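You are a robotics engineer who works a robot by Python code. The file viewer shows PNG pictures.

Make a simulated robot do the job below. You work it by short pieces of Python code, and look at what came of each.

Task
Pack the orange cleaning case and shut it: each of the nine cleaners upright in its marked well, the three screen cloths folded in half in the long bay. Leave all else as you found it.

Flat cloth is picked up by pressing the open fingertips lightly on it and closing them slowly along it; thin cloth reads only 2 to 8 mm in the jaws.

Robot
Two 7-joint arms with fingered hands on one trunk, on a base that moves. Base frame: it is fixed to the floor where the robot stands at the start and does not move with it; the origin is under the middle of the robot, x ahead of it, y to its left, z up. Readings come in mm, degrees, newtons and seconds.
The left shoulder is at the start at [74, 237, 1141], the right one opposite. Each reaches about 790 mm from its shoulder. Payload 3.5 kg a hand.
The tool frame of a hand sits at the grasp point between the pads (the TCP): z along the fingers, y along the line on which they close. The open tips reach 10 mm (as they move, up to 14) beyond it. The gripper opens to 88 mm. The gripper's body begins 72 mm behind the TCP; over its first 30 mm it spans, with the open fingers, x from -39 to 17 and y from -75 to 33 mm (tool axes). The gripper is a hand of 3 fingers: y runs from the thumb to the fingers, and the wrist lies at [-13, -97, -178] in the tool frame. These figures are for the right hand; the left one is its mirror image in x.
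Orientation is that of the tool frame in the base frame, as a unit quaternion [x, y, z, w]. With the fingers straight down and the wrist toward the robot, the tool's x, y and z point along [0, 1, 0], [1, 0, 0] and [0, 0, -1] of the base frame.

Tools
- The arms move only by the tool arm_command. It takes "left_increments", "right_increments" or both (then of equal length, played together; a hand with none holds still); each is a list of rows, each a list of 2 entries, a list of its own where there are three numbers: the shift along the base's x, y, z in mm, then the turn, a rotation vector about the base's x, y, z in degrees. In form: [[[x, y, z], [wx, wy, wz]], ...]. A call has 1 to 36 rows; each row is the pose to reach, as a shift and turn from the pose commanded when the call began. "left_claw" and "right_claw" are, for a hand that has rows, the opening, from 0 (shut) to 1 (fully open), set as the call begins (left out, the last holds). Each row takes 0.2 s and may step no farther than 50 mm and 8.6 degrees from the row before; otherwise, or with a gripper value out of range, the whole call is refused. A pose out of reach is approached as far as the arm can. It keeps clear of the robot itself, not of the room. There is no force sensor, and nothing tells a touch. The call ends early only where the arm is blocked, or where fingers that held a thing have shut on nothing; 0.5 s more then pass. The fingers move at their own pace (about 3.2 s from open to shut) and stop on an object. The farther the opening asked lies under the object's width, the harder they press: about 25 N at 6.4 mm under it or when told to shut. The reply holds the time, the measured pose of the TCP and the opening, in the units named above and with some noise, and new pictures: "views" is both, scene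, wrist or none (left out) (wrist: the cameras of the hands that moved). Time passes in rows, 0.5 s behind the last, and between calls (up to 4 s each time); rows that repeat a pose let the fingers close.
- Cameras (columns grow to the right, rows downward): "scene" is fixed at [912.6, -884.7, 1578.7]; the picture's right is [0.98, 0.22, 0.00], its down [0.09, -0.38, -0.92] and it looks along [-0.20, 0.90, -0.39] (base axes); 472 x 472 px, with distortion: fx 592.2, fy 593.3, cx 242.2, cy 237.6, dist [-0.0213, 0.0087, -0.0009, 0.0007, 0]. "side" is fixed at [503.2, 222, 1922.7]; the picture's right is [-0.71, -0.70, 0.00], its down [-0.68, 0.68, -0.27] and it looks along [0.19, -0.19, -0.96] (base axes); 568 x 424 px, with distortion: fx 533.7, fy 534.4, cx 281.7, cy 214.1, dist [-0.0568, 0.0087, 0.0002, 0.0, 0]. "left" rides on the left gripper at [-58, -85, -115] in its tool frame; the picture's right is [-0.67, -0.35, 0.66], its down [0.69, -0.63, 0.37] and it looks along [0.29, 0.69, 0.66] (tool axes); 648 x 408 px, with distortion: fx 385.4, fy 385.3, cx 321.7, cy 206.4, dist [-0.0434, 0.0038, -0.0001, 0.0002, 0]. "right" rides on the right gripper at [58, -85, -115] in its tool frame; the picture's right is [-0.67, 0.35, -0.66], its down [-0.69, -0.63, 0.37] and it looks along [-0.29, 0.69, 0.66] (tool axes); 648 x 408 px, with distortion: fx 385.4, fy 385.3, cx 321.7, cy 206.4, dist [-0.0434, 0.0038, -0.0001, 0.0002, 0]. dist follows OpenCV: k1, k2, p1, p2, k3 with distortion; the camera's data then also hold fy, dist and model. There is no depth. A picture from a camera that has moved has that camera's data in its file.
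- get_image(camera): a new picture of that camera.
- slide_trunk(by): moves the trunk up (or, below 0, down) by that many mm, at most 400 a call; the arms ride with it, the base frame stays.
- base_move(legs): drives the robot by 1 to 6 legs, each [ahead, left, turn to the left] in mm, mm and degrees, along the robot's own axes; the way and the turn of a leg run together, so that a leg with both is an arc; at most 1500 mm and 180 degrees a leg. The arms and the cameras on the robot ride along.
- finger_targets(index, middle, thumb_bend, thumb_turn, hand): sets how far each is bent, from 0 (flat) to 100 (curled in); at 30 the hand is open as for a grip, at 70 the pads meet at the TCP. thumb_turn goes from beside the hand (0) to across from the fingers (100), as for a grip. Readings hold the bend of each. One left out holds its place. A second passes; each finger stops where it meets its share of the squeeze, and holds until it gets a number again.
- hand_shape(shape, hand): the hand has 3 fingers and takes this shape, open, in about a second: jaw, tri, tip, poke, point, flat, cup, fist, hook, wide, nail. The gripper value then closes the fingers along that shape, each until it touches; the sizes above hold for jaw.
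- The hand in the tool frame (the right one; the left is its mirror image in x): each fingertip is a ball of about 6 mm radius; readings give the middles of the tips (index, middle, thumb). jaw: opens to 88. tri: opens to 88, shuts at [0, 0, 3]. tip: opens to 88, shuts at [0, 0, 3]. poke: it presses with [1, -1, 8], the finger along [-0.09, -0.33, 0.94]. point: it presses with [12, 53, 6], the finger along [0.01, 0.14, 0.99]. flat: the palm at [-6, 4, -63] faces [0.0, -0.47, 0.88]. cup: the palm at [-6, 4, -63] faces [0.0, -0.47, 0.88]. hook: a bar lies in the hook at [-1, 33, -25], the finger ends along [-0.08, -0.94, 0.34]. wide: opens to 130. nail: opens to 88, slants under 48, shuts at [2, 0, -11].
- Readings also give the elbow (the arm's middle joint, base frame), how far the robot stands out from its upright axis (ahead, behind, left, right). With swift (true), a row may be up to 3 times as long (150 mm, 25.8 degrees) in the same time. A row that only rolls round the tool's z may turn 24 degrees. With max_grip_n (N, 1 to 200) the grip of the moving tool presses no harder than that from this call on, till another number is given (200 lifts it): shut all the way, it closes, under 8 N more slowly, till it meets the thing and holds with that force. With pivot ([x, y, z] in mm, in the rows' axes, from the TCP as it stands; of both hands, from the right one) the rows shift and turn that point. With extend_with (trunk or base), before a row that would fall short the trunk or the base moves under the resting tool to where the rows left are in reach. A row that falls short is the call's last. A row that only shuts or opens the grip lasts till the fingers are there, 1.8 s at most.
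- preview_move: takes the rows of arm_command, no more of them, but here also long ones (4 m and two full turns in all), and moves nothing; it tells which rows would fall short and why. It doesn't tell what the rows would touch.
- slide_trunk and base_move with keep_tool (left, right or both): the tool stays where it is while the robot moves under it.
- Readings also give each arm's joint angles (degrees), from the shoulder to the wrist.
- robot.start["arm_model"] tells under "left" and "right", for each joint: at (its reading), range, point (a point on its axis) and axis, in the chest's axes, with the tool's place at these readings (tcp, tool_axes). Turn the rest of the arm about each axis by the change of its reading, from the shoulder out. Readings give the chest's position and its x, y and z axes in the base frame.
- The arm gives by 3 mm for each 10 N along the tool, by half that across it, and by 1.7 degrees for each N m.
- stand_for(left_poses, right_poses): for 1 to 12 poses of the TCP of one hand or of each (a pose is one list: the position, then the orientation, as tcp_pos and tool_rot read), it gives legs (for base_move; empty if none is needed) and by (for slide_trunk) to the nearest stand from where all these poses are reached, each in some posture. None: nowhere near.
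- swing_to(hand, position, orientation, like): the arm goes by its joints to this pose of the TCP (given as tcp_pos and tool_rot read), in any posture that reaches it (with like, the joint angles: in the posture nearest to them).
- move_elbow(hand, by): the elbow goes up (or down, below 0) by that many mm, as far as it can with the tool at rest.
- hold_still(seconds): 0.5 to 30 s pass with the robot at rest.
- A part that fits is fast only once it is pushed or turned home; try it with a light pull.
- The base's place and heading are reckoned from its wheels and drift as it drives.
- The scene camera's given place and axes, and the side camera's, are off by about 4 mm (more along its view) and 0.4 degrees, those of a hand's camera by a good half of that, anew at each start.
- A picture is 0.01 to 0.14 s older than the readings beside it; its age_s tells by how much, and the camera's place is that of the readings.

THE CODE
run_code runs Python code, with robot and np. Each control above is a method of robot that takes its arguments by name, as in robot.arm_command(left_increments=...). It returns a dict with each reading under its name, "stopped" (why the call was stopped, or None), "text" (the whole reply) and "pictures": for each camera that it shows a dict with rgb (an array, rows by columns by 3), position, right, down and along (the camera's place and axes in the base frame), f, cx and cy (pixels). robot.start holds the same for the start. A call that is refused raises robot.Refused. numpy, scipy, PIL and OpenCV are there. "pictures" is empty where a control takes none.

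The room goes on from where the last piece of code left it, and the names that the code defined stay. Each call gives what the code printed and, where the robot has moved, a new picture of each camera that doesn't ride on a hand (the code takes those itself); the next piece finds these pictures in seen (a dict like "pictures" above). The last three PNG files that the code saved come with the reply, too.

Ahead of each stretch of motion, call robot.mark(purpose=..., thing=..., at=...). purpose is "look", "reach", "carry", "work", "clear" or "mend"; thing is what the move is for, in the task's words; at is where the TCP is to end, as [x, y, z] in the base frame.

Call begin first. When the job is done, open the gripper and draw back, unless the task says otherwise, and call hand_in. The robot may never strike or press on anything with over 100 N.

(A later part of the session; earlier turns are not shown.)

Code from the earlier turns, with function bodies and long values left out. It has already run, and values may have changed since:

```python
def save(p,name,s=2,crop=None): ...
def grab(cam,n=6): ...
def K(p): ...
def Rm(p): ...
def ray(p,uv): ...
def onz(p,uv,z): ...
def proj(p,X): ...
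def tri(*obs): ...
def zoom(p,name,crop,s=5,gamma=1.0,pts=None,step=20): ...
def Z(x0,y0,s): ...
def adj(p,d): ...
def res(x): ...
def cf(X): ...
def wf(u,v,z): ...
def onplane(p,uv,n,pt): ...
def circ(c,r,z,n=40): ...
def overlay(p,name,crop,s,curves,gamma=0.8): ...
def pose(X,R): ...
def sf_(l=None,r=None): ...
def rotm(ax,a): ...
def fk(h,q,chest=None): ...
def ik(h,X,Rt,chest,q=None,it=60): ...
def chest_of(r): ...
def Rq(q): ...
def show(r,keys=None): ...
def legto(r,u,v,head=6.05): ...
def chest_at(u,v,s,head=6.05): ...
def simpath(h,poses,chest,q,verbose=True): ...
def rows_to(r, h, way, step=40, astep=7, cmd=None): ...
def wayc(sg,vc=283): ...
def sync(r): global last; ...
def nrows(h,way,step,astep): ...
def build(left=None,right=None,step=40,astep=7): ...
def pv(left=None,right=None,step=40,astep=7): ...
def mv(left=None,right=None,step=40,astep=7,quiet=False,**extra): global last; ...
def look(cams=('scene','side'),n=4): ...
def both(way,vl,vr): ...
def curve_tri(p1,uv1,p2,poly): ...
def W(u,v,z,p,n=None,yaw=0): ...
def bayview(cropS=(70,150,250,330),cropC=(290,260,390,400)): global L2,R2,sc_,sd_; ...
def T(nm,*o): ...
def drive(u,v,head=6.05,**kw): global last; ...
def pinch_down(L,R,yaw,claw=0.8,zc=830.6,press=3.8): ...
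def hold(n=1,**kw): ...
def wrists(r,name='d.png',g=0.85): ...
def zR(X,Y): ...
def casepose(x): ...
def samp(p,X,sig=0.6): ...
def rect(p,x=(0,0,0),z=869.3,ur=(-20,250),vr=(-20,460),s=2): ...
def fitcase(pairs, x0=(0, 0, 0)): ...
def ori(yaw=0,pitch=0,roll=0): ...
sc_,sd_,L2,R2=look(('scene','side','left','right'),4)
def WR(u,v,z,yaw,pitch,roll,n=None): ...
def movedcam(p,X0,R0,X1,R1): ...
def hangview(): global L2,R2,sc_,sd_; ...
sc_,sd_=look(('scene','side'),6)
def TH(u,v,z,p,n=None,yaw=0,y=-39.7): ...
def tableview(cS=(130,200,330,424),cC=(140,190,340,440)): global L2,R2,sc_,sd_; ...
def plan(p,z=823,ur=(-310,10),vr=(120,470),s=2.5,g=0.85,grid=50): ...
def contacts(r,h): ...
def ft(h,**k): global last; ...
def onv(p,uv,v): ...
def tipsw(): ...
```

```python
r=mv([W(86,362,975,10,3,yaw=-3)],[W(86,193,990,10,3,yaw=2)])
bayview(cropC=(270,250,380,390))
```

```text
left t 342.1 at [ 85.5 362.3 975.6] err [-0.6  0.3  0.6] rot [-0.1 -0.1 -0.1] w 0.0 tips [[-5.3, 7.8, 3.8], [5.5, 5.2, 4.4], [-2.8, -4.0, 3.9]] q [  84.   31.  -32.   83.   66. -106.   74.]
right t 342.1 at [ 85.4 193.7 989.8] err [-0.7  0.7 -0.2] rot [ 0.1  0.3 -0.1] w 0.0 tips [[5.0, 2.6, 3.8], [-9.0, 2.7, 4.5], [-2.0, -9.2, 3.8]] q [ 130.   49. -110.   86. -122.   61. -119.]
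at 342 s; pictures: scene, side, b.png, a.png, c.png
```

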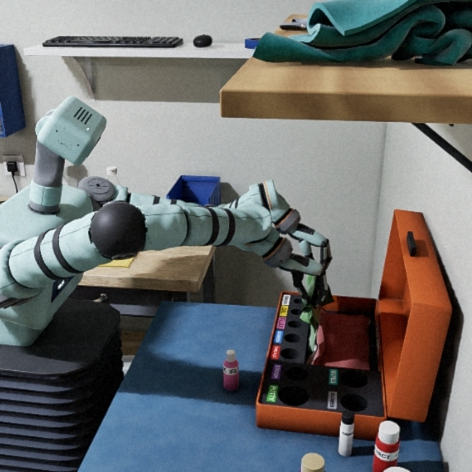

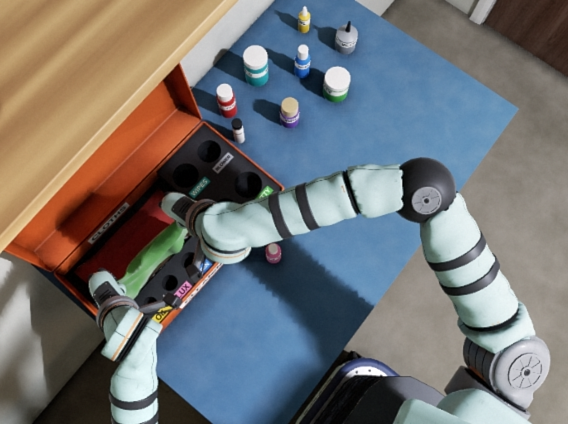

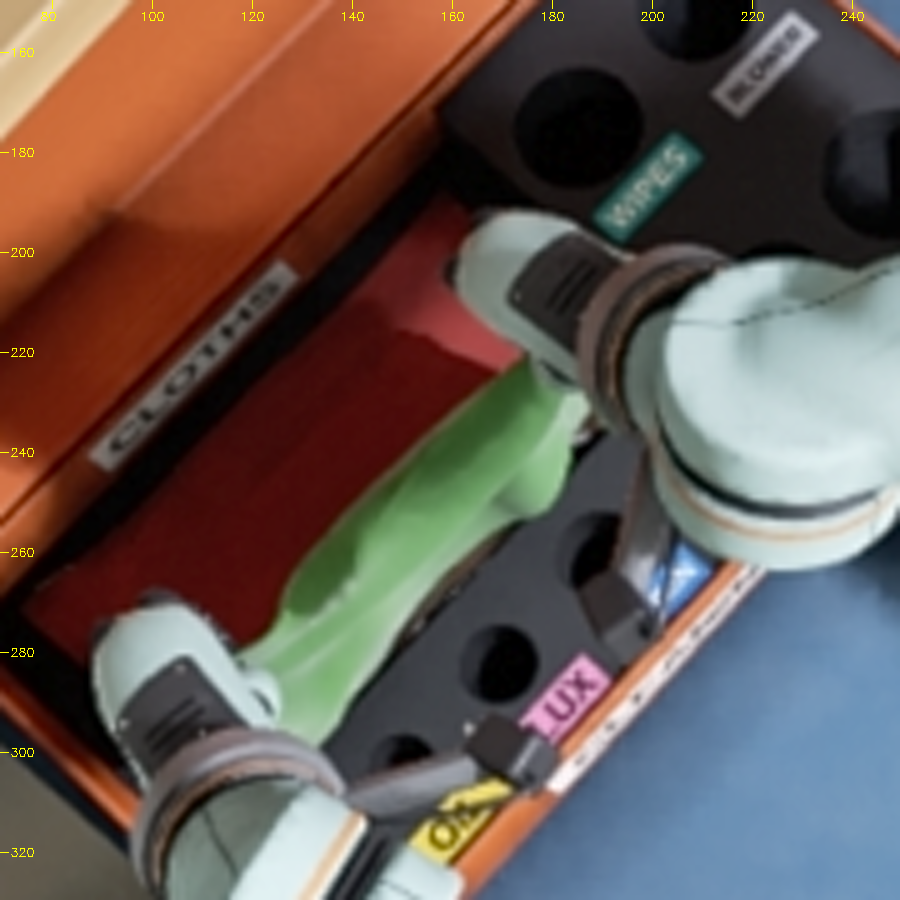

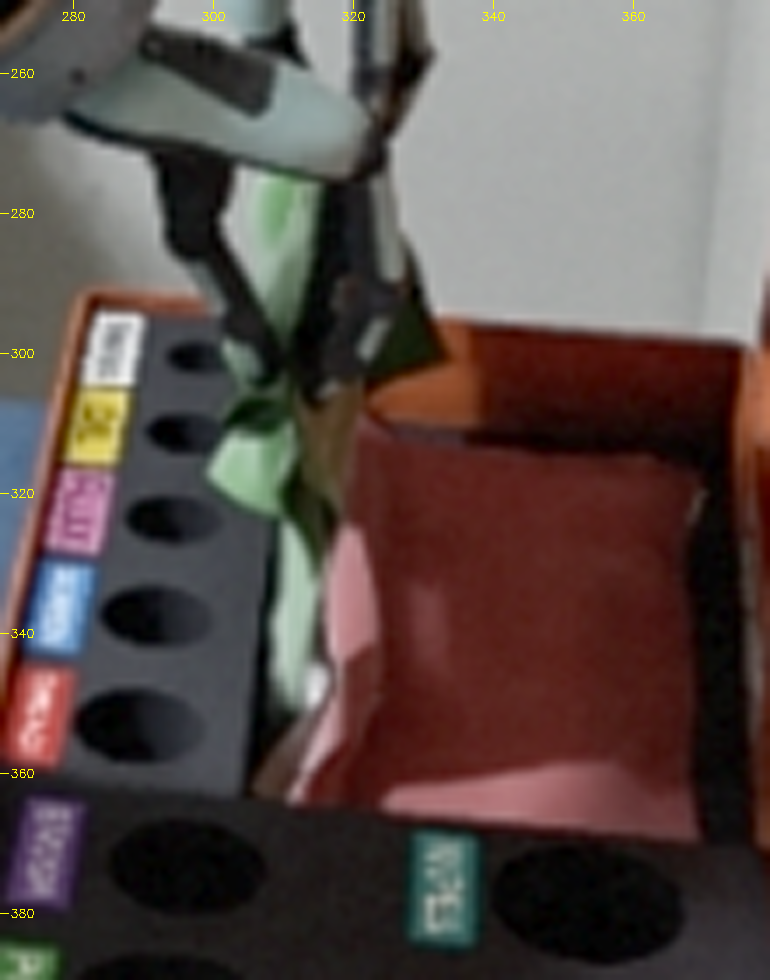

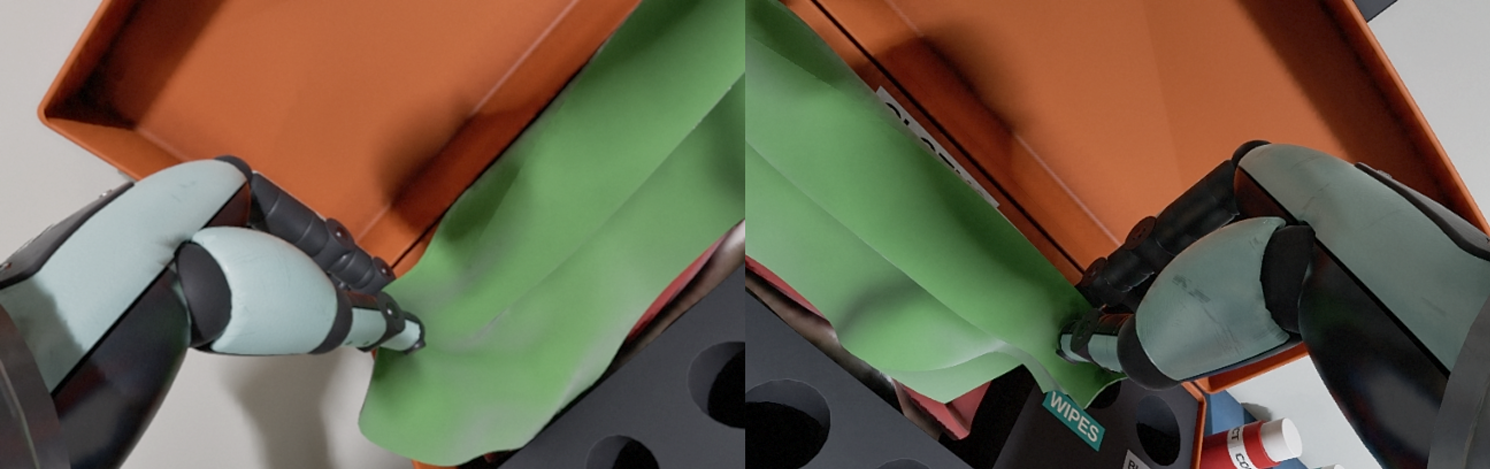

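```python
L_=[W(45,360,990,10,1,yaw=-3),W(5,360,982,10,2,yaw=-3),W(22,360,950,10,2,yaw=-3),W(62,360,932,12,2,yaw=-3),W(105,360,918,14,2,yaw=-3),W(140,360,905,15,2,yaw=-3)]
R_=[W(45,192,1002,10,1,yaw=2),W(5,192,1000,10,2,yaw=2),W(28,193,975,10,2,yaw=2),W(70,193,955,12,2,yaw=2),W(118,193,936,14,2,yaw=2),W(158,193,920,15,2,yaw=2)]
pv(L_,R_)
r=mv(L_,R_)
bayview(cropC=(270,250,390,390))
```

```text
every row is in reach
left t 345.0 at [140.2 360.2 905.2] err [0.2 0.2 0.2] rot [ 0.3  0.2 -0.1] w 0.0 tips [[-5.3, 7.8, 3.8], [5.5, 5.2, 4.4], [-2.9, -3.8, 4.3]] q [ 80.  27. -37.  70.  49. -82.  64.]
right t 345.0 at [158.2 193.2 919.5] err [ 0.2  0.2 -0.5] rot [0.1 0.5 0. ] w 0.0 tips [[5.0, 2.6, 3.8], [-9.0, 2.7, 4.5], [-2.0, -9.2, 3.8]] q [ 118.   40. -109.   69. -128.   50. -116.]
at 345 s; pictures: scene, side, b.png, a.png, c.png
```

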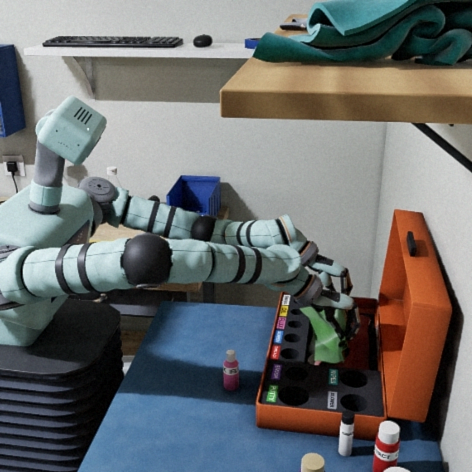

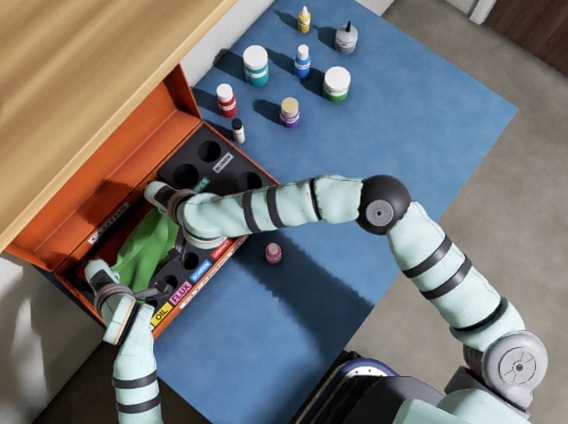

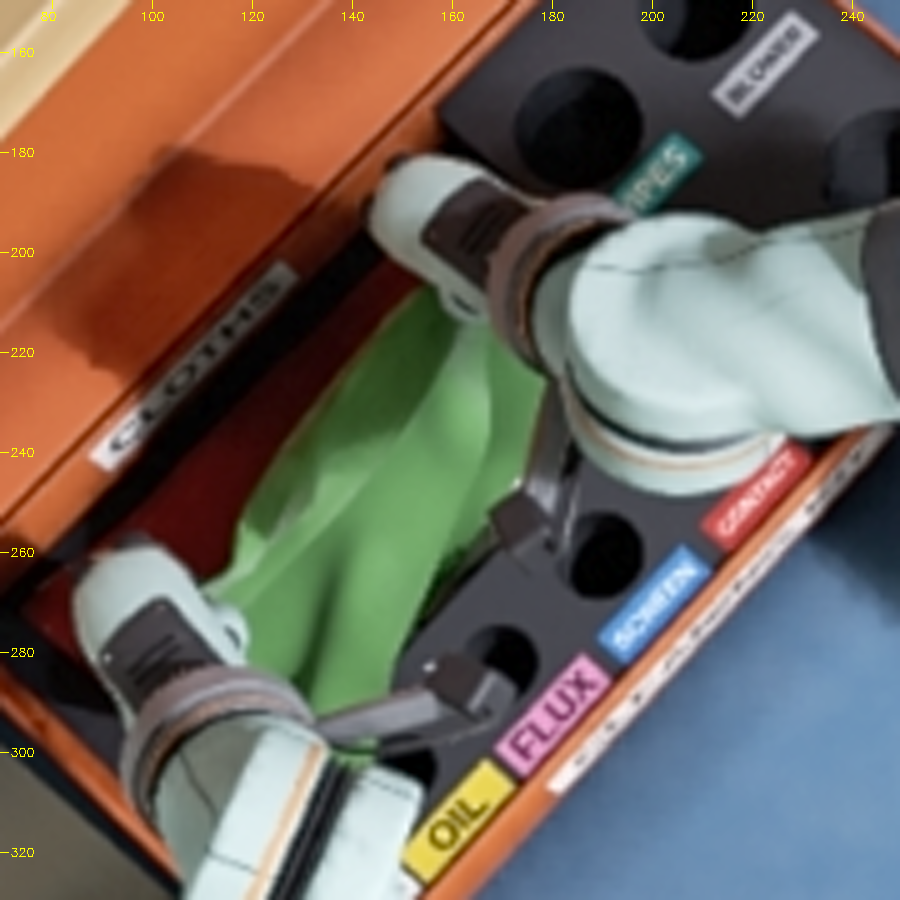

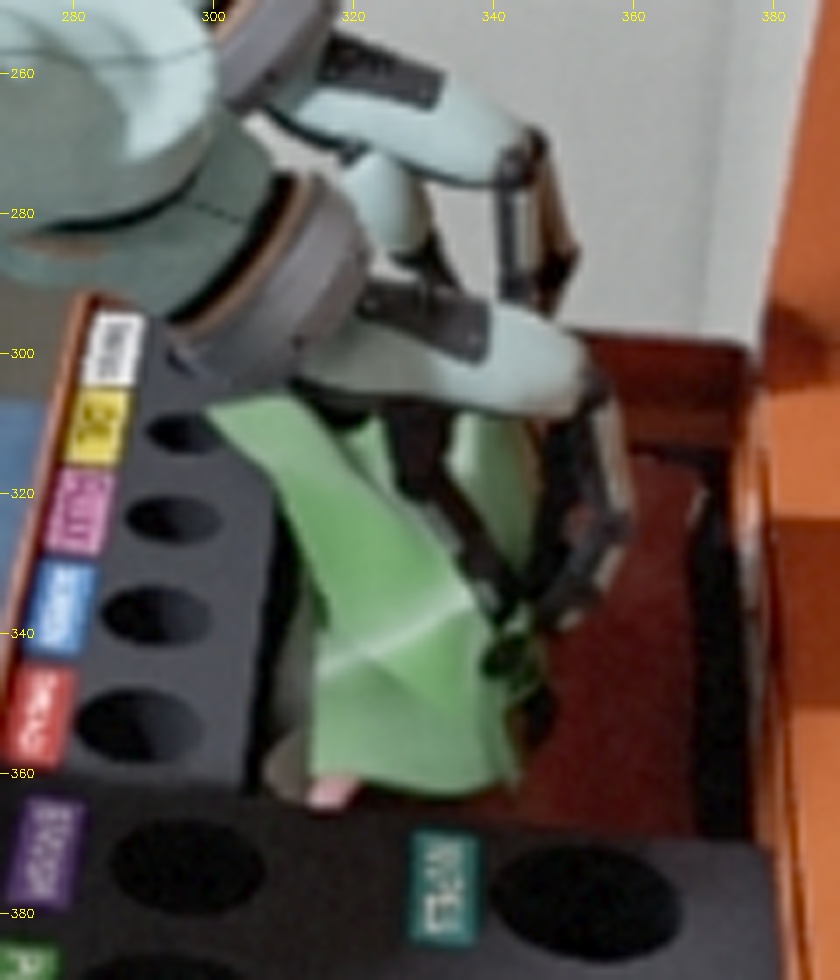

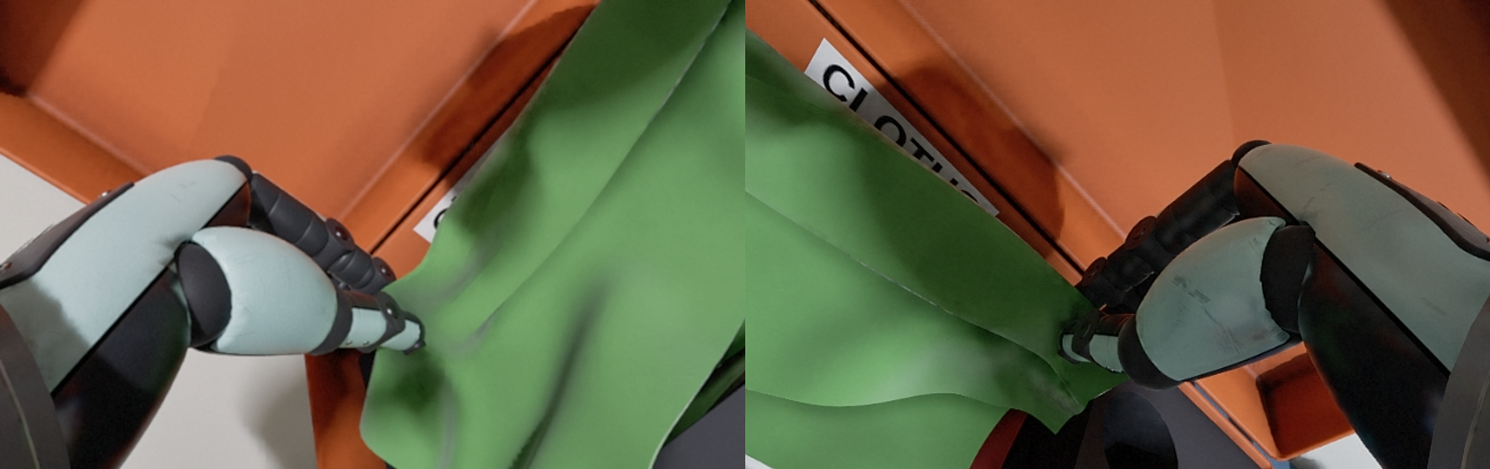

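```python
L_=[W(166,361,891,18,2,yaw=-3),W(188,361,875,20,2,yaw=-3),W(198,361,864,22,2,yaw=-3)]
R_=[W(183,193,901,18,2,yaw=2),W(200,193,881,20,2,yaw=2),W(205,193,867,21,2,yaw=2)]
pv(L_,R_)
r=mv(L_,R_)
bayview(cropC=(280,270,390,390))
ims=[plan(p,z=853,ur=(70,245),vr=(140,440),s=2.6,g=0.6,grid=20) for p in (L2,R2,sd_,sc_)]
im=np.concatenate([np.concatenate(ims[:2],1),np.concatenate(ims[2:],1)],0);save(im,'b.png',1)
```

```text
every row is in reach
left t 346.8 at [197.8 361.  864.3] err [-0.2 -0.   0.3] rot [ 0.1 -0.  -0.1] w 0.0 tips [[-5.3, 7.8, 3.8], [5.5, 5.2, 4.4], [-2.9, -3.8, 4.3]] q [ 83.  22. -41.  50.  36. -56.  56.]
right t 346.8 at [205.  193.9 867.4] err [-0.1  0.9  0.4] rot [0.2 0.1 0.1] w 0.0 tips [[5.0, 2.6, 3.8], [-9.0, 2.7, 4.5], [-2.0, -9.2, 3.8]] q [ 109.   32. -109.   53. -137.   40. -108.]
at 347 s; pictures: scene, side, a.png, c.png, b.png
```

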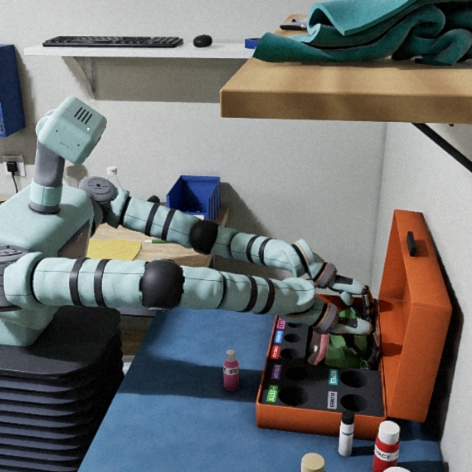

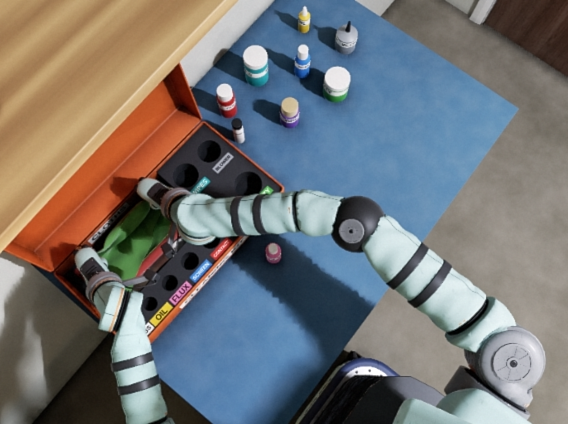

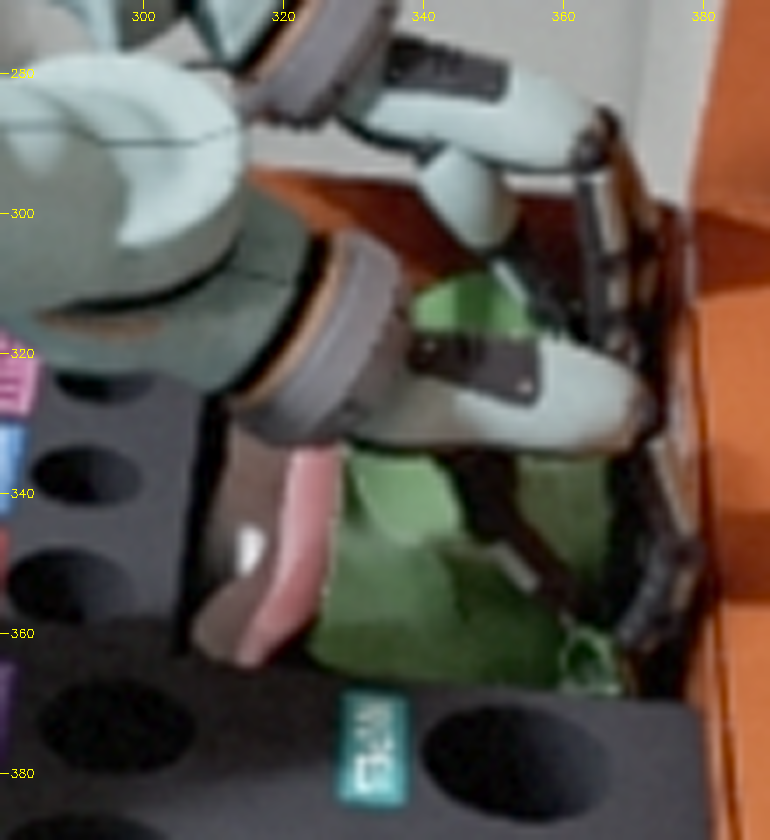

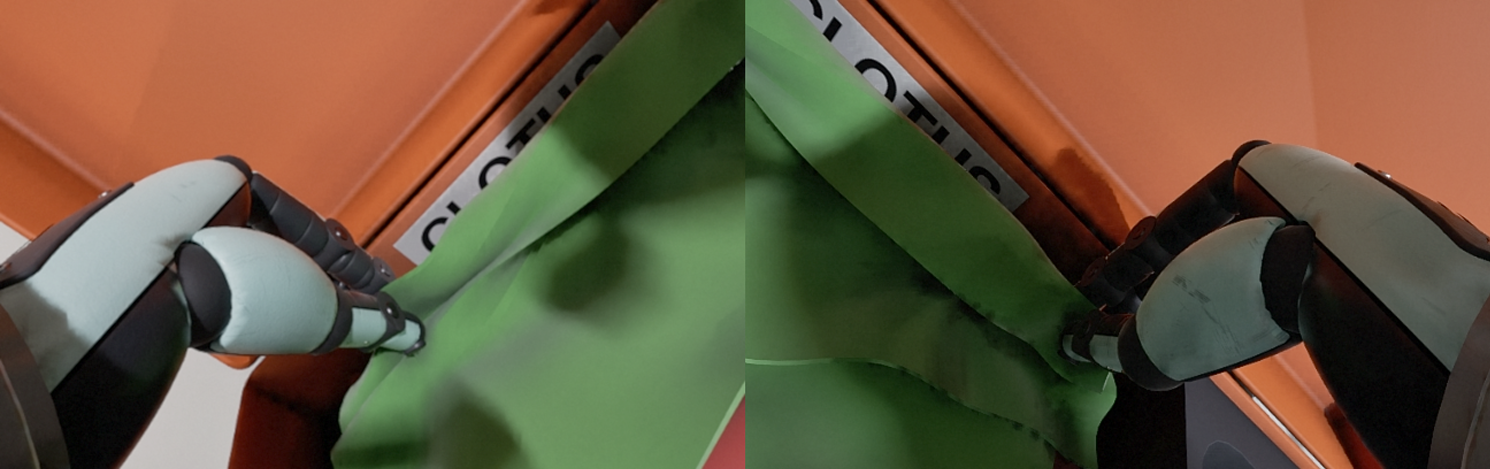

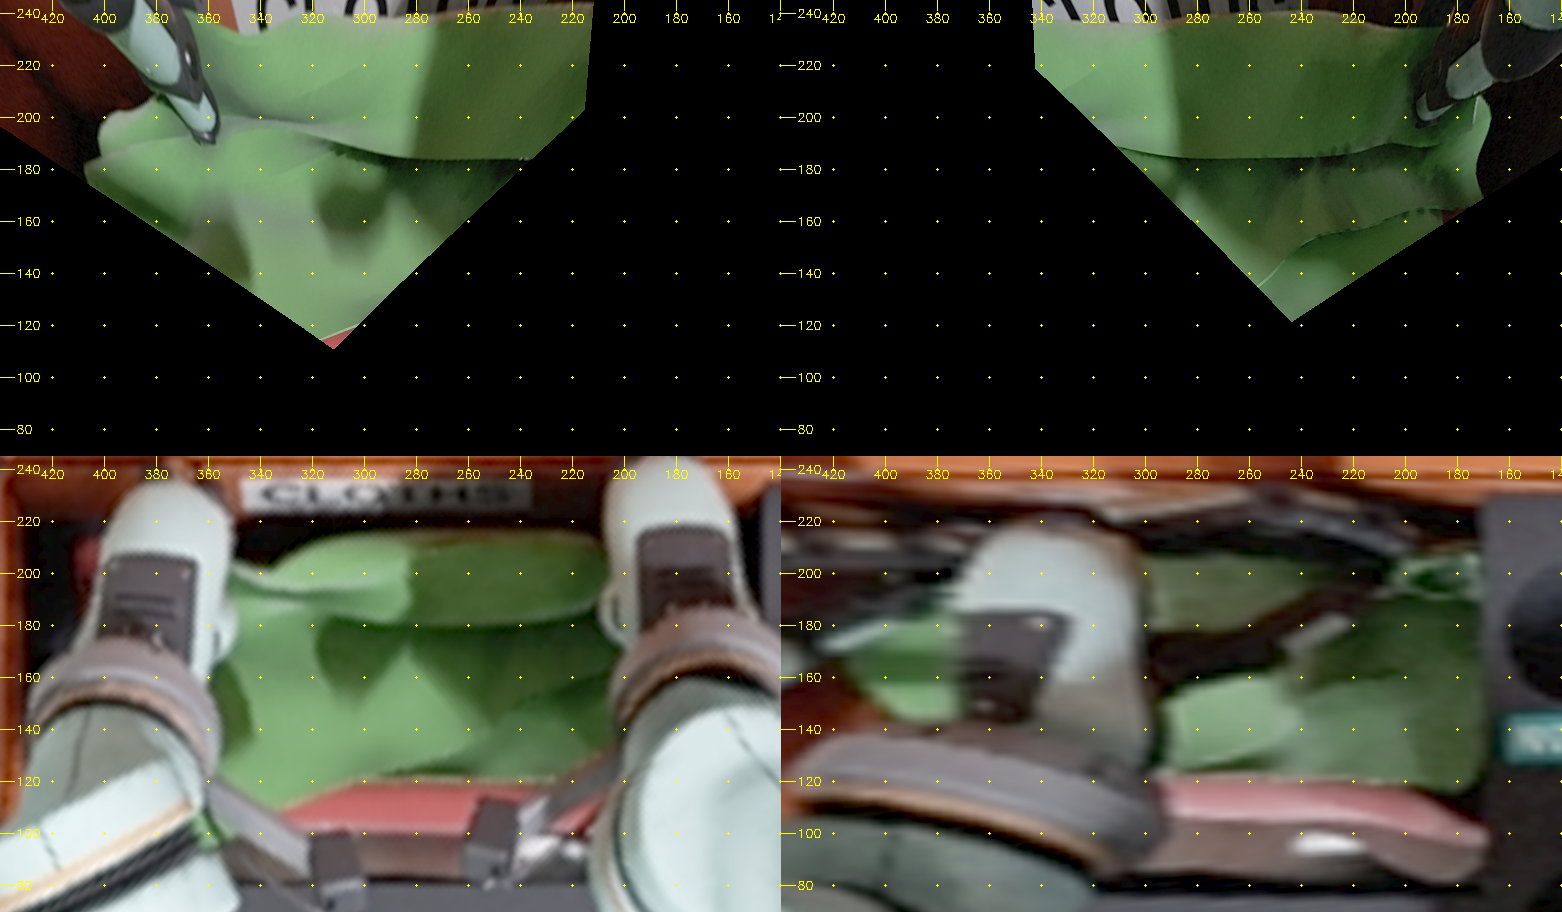

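```python
r=mv([W(199,361,860,22,1,yaw=-3)],[W(204,193,863,21,1,yaw=2)])
ft('left',thumb_bend=58,index=69,middle=69);ft('right',thumb_bend=57,index=70,middle=70)
r=mv([W(200,361,872,20,1,yaw=-3),W(198,362,890,17,1,yaw=-3),W(165,385,925,8,2,yaw=-3),W(135,392,940,4,1,yaw=-2)],[W(206,193,875,19,1,yaw=2),W(203,192,893,16,1,yaw=2),W(165,178,925,8,2,yaw=2),W(135,172,940,4,1,yaw=1)])
bayview(cropC=(280,270,390,390))
ims=[plan(p,z=851,ur=(70,245),vr=(140,440),s=2.6,g=0.6,grid=20) for p in (L2,R2,sd_,sc_)]
im=np.concatenate([np.concatenate(ims[:2],1),np.concatenate(ims[2:],1)],0);save(im,'b.png',1)
```

```text
left t 347.4 at [199.8 360.6 860.4] err [ 0.9 -0.4  0.4] rot [ 0.1 -0.  -0.1] w 0.0 tips [[-5.3, 7.8, 3.8], [5.5, 5.2, 4.4], [-2.9, -3.8, 4.3]] q [ 83.  21. -41.  48.  35. -55.  56.]
right t 347.4 at [204.4 193.5 863. ] err [0.3 0.5 0. ] rot [0.2 0.1 0.1] w 0.0 tips [[5.0, 2.6, 3.8], [-9.0, 2.7, 4.5], [-2.0, -9.2, 3.8]] q [ 108.   31. -109.   53. -138.   40. -107.]
left None [69.0, 69.0, 60.0, 100.0] [[-4.5, 7.5, 2.7], [8.8, 7.0, 3.4], [5.4, -19.7, 2.0]] [199.8 361.  860.4] [0.8 0.  0.4]
right None [69.0, 70.0, 60.0, 100.0] [[5.0, 5.9, 3.7], [-8.8, 6.3, 3.8], [-3.9, -22.3, 2.9]] [204.4 193.6 863.1] [0.3 0.6 0.1]
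left t 351.1 at [135.7 392.3 939.6] err [ 0.7  0.4 -0.4] rot [ 0.1  0.1 -0.3] w 14.4 tips [[-4.5, 7.5, 2.7], [8.8, 7.0, 3.4], [5.9, -19.5, 1.8]] q [ 88.  28. -33.  61.  65. -94.  59.]
right t 351.1 at [134.9 171.9 939.5] err [-0.1 -0.1 -0.5] rot [ 0.1 -0.1  0.2] w 14.4 tips [[5.4, 5.8, 3.4], [-8.8, 6.3, 3.8], [-3.9, -22.3, 2.9]] q [ 120.   43. -107.   68. -112.   57. -134.]
at 351 s; pictures: scene, side, a.png, c.png, b.png
```

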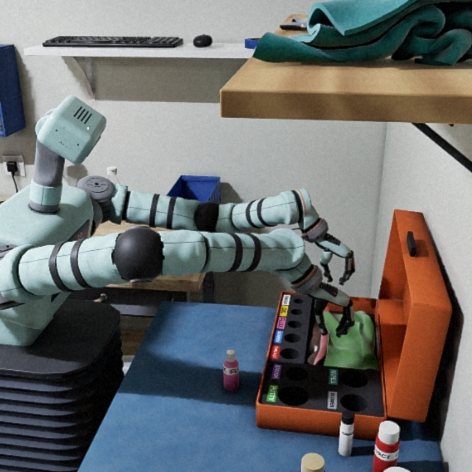

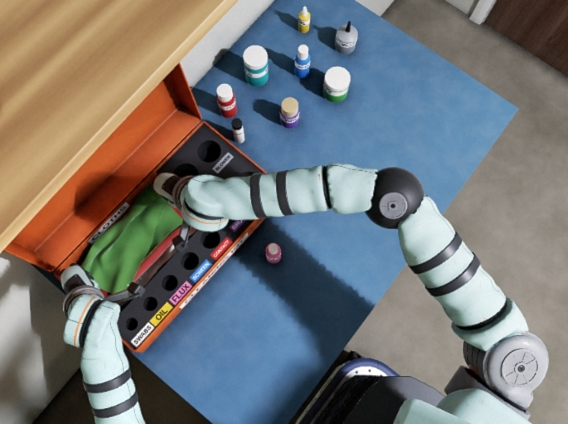

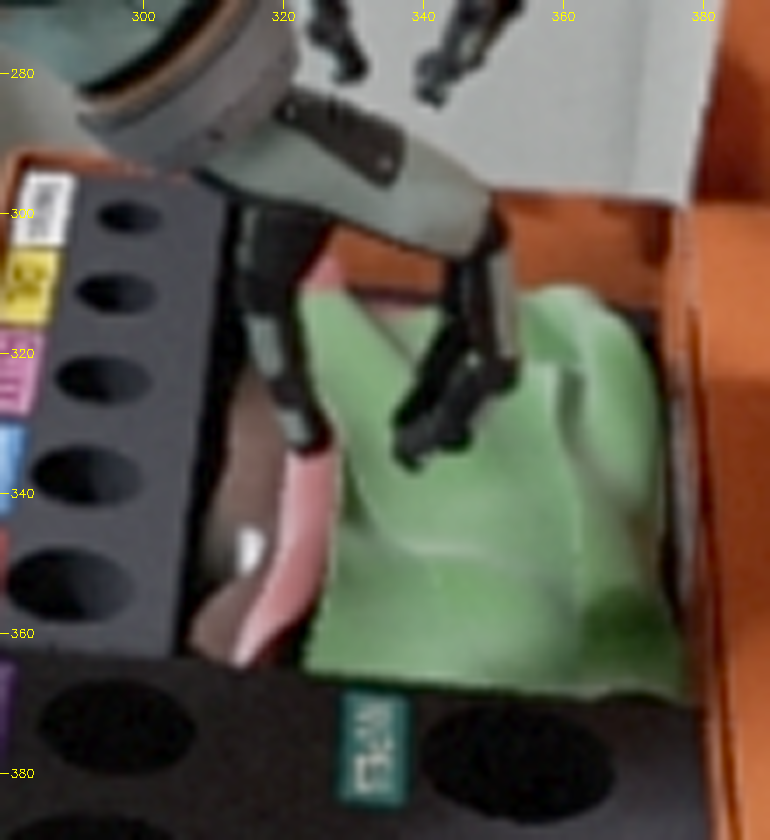

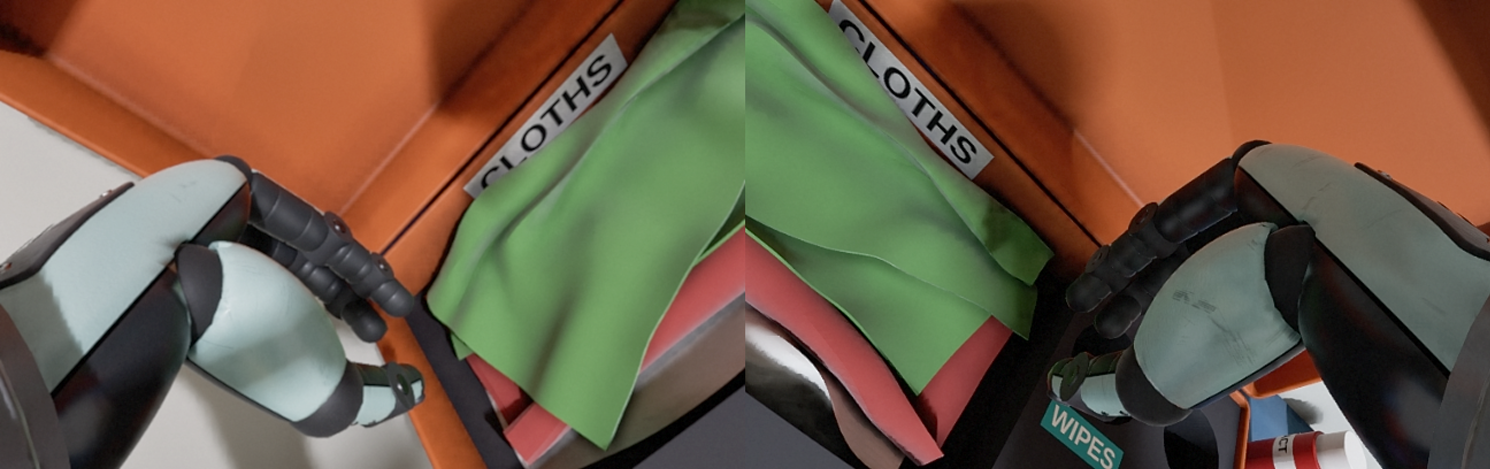

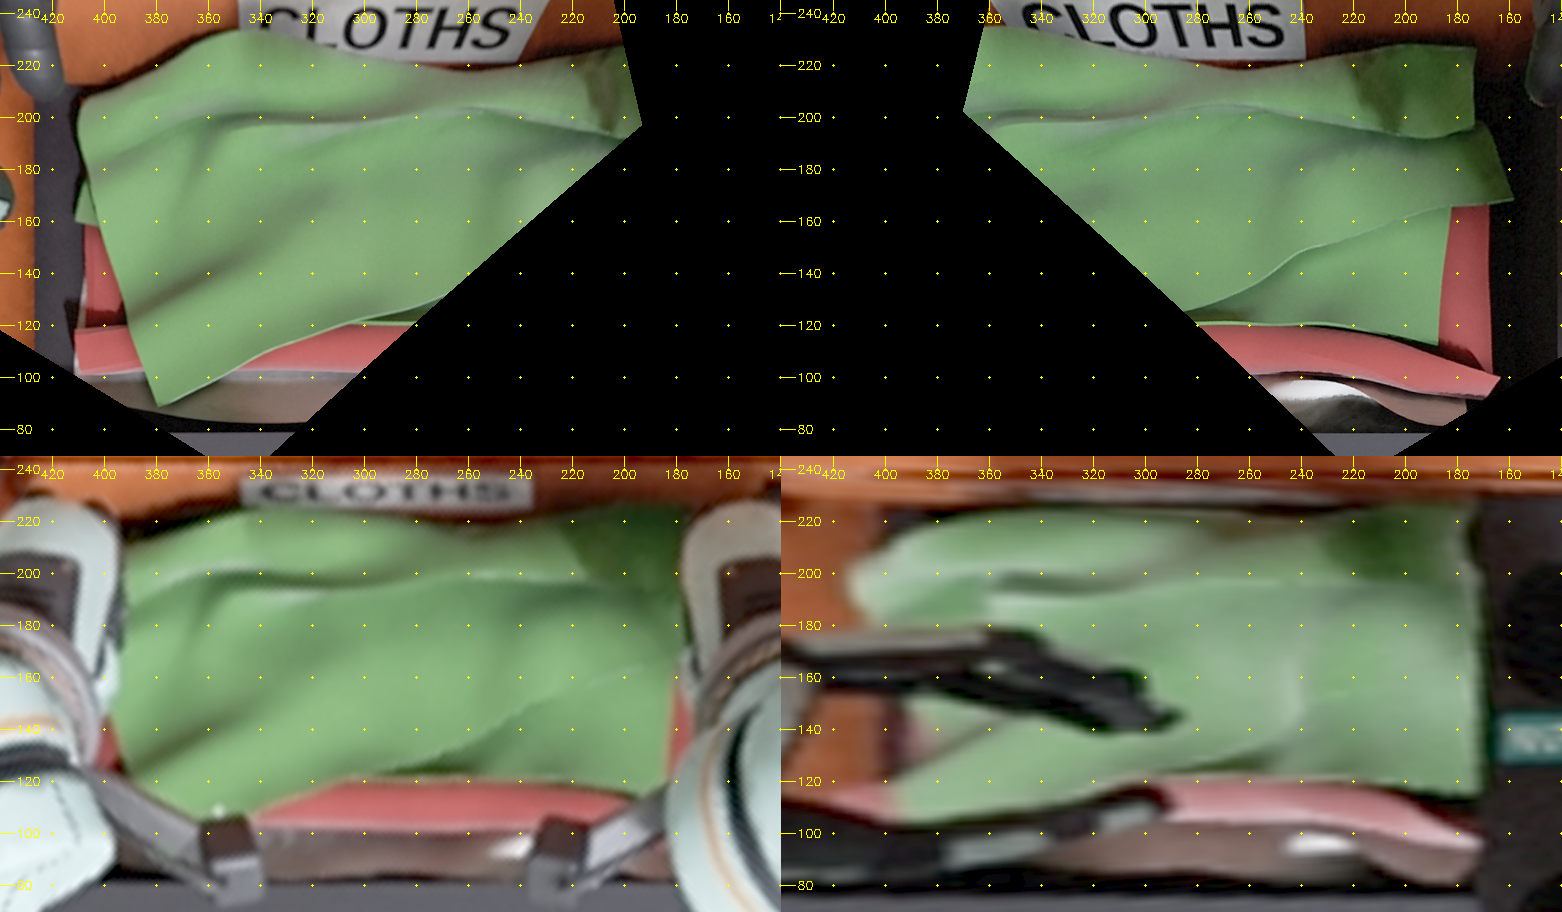

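```python
zoom(L2,'a.png',(350,230,540,400),5,0.6)
r=mv([W(158,385,885,4,2,yaw=-2),W(158,384,864,3,1,yaw=-2),W(158,384,855.5,3,1,yaw=-2)],[W(172,190,885,2,2,yaw=1),W(177,191,864,1,1,yaw=1),W(177,191,855,1,1,yaw=1)],left_claw=0.03,right_claw=0.03)
tipsw()
r=mv([W(178,386,855.5,6,4,yaw=-2)],[W(157,198,855,1,4,yaw=1)])
bayview(cropC=(280,270,390,390))
ims=[plan(p,z=851,ur=(70,245),vr=(140,440),s=2.6,g=0.6,grid=20) for p in (L2,R2,sd_,sc_)]
im=np.concatenate([np.concatenate(ims[:2],1),np.concatenate(ims[2:],1)],0);save(im,'b.png',1)
```

```text
left t 353.0 at [158.9 383.9 855.5] err [ 0.9 -0.1  0. ] rot [ 0.  0. -0.] w 3.1 tips [[-4.5, 7.5, 2.7], [8.8, 7.0, 3.4], [-0.2, -8.1, 3.3]] q [ 86.  22. -36.  47.  56. -78.  51.]
right t 353.0 at [177.2 190.3 854.9] err [ 0.3 -0.7 -0.1] rot [-0.1 -0.1 -0.2] w 3.1 tips [[4.1, 7.4, 2.7], [-8.9, 7.8, 4.4], [0.5, -8.2, 1.8]] q [ 108.   27. -104.   38. -104.   54. -149.]
left [[166.4, 379.1, 853.2], [166.4, 392.4, 852.5], [151.0, 384.0, 851.8]]
right [[184.6, 194.5, 852.3], [185.3, 181.5, 850.7], [169.1, 190.7, 852.9]]
left t 354.7 at [178.5 386.1 855.5] err [0.5 0.2 0. ] rot [ 0.1  0.  -0. ] w 3.1 tips [[-4.5, 7.5, 2.7], [8.8, 7.0, 3.4], [-0.2, -8.1, 3.3]] q [ 88.  20. -37.  40.  54. -70.  47.]
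right t 354.7 at [156.1 197.8 855.3] err [-0.8 -0.2  0.3] rot [-0.1 -0.1 -0.2] w 3.1 tips [[4.1, 7.4, 2.7], [-8.9, 7.8, 4.4], [0.5, -8.2, 1.8]] q [ 111.   31. -106.   51. -108.   53. -138.]
at 355 s; pictures: scene, side, a.png, c.png, b.png
```

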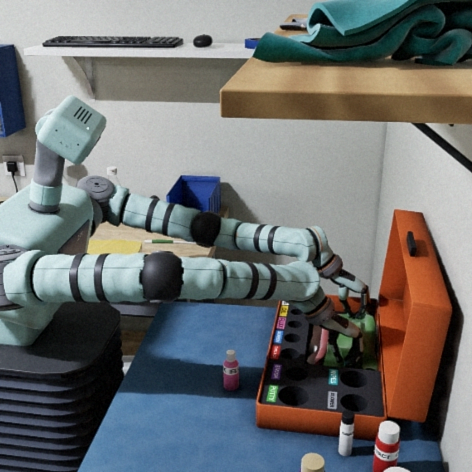

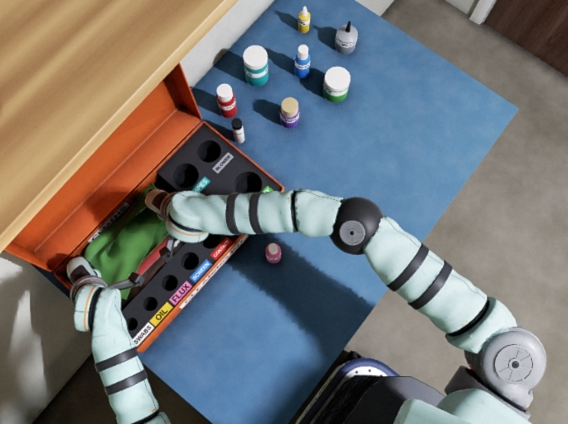

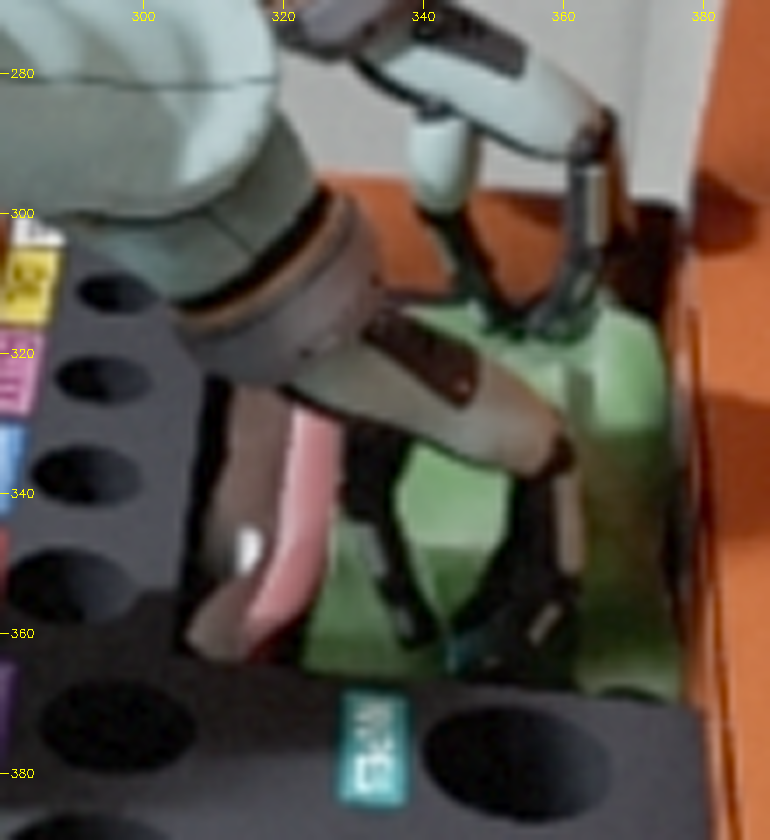

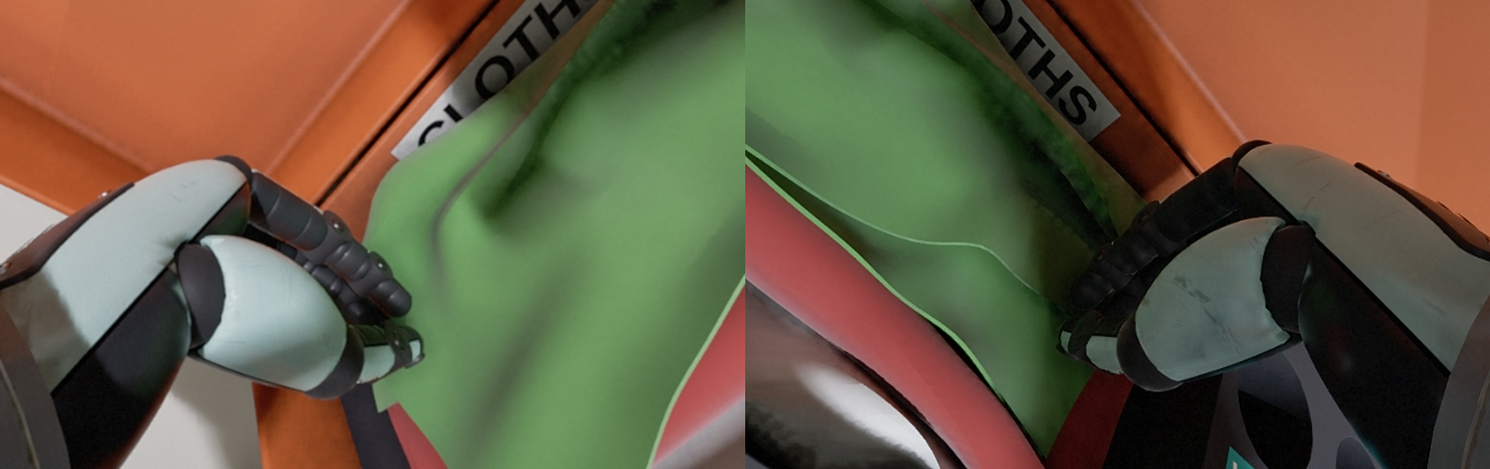

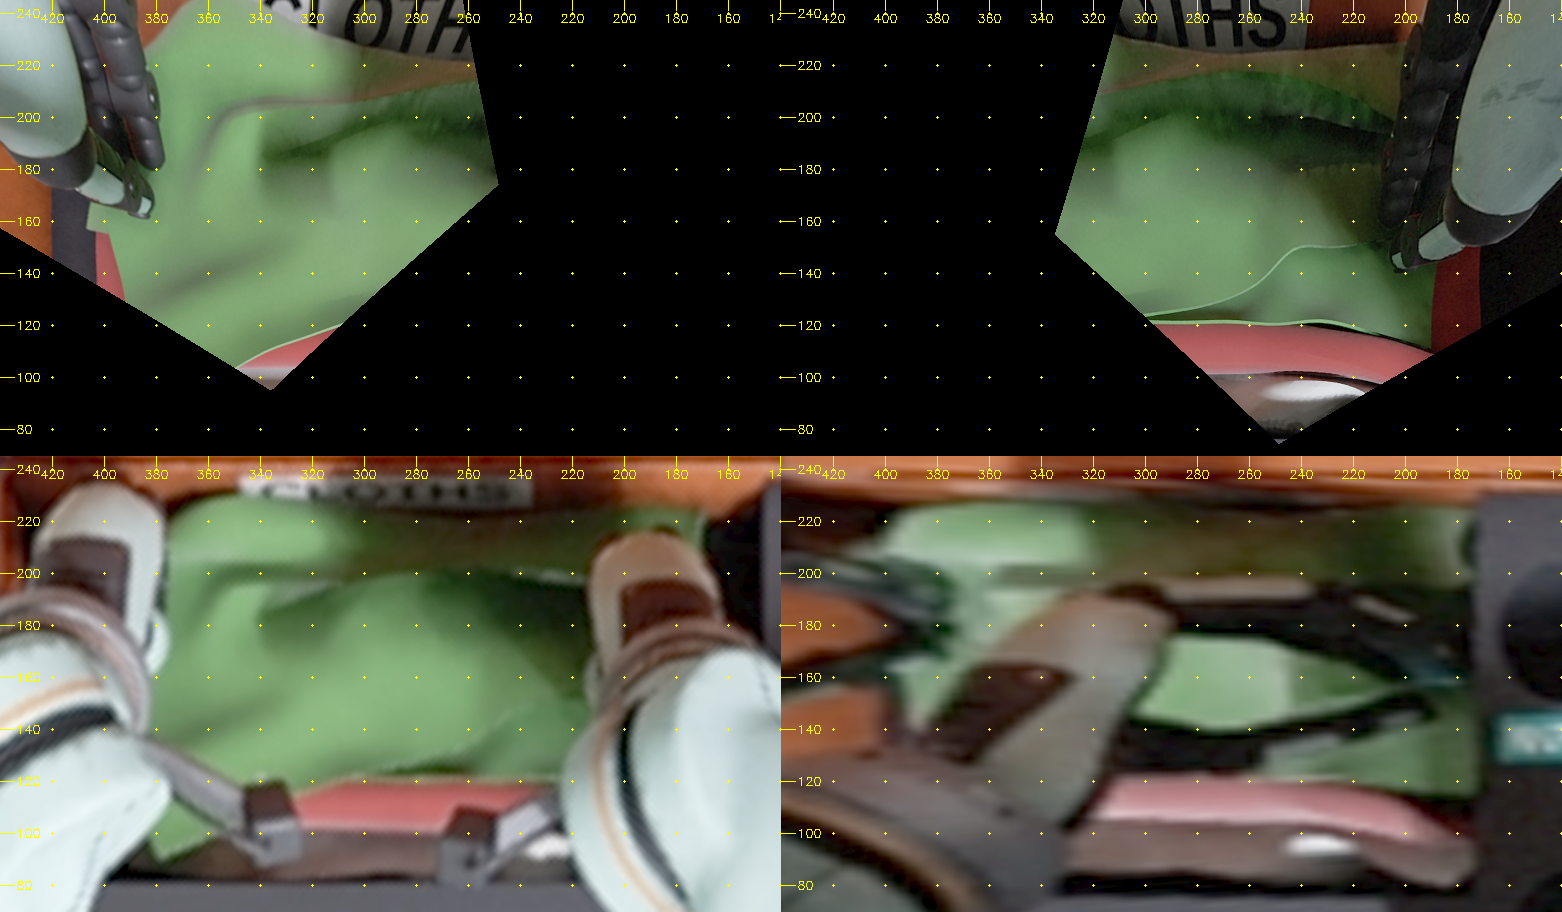

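```python
r=mv([W(174,386,864,5,1,yaw=-2),W(165,384,862,3,1,yaw=-2),W(165,384,851.8,3,2,yaw=-2)],[W(162,197,863,-4,1,yaw=1),W(172,195,862,-7,1,yaw=1),W(172,195,853,-7,2,yaw=1)])
tipsw()
r=mv([W(181,386,851.8,5,4,yaw=-2)],[W(154,201,853,-7,4,yaw=1)])
bayview(cropC=(280,270,390,390))
ims=[plan(p,z=851,ur=(70,245),vr=(140,440),s=2.6,g=0.6,grid=20) for p in (L2,R2,sd_,sc_)]
im=np.concatenate([np.concatenate(ims[:2],1),np.concatenate(ims[2:],1)],0);save(im,'b.png',1)
```

```text
left t 355.5 at [164.7 384.6 863.1] err [-0.4  0.6 11.3] rot [ 0.1 -0.2 -0. ] w 3.1 tips [[-4.5, 7.5, 2.7], [9.4, 6.4, 3.9], [-0.2, -8.1, 3.3]] q [ 87.  22. -36.  44.  56. -77.  50.]
right t 355.5 at [168.4 197.7 862.6] err [-3.8  2.5  9.6] rot [ 0.3 -1.3 -0.1] w 3.1 tips [[4.1, 7.4, 2.7], [-8.9, 7.8, 4.4], [0.5, -8.2, 1.8]] q [ 108.   20. -101.   24.  -96.   64. -166.]
left [[172.2, 379.9, 860.8], [171.6, 393.8, 859.6], [156.8, 384.7, 859.3]]
right [[175.4, 201.9, 859.2], [175.8, 189.0, 857.4], [160.0, 198.1, 861.6]]
left t 356.8 at [181.7 385.3 862.5] err [ 0.8 -0.7 10.7] rot [ 0.   0.1 -0. ] w 3.1 tips [[-4.5, 7.5, 2.7], [9.4, 6.4, 3.9], [-0.2, -8.1, 3.3]] q [ 90.  19. -36.  36.  55. -69.  44.]
right t 356.8 at [148.8 201.9 862.1] err [-5.3  0.6  9.1] rot [ 0.1 -1.6 -0. ] w 3.1 tips [[4.1, 7.4, 2.7], [-8.9, 7.8, 4.4], [0.5, -8.2, 1.8]] q [ 111.   28. -104.   43. -101.   61. -152.]
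at 357 s; pictures: scene, side, a.png, c.png, b.png
```

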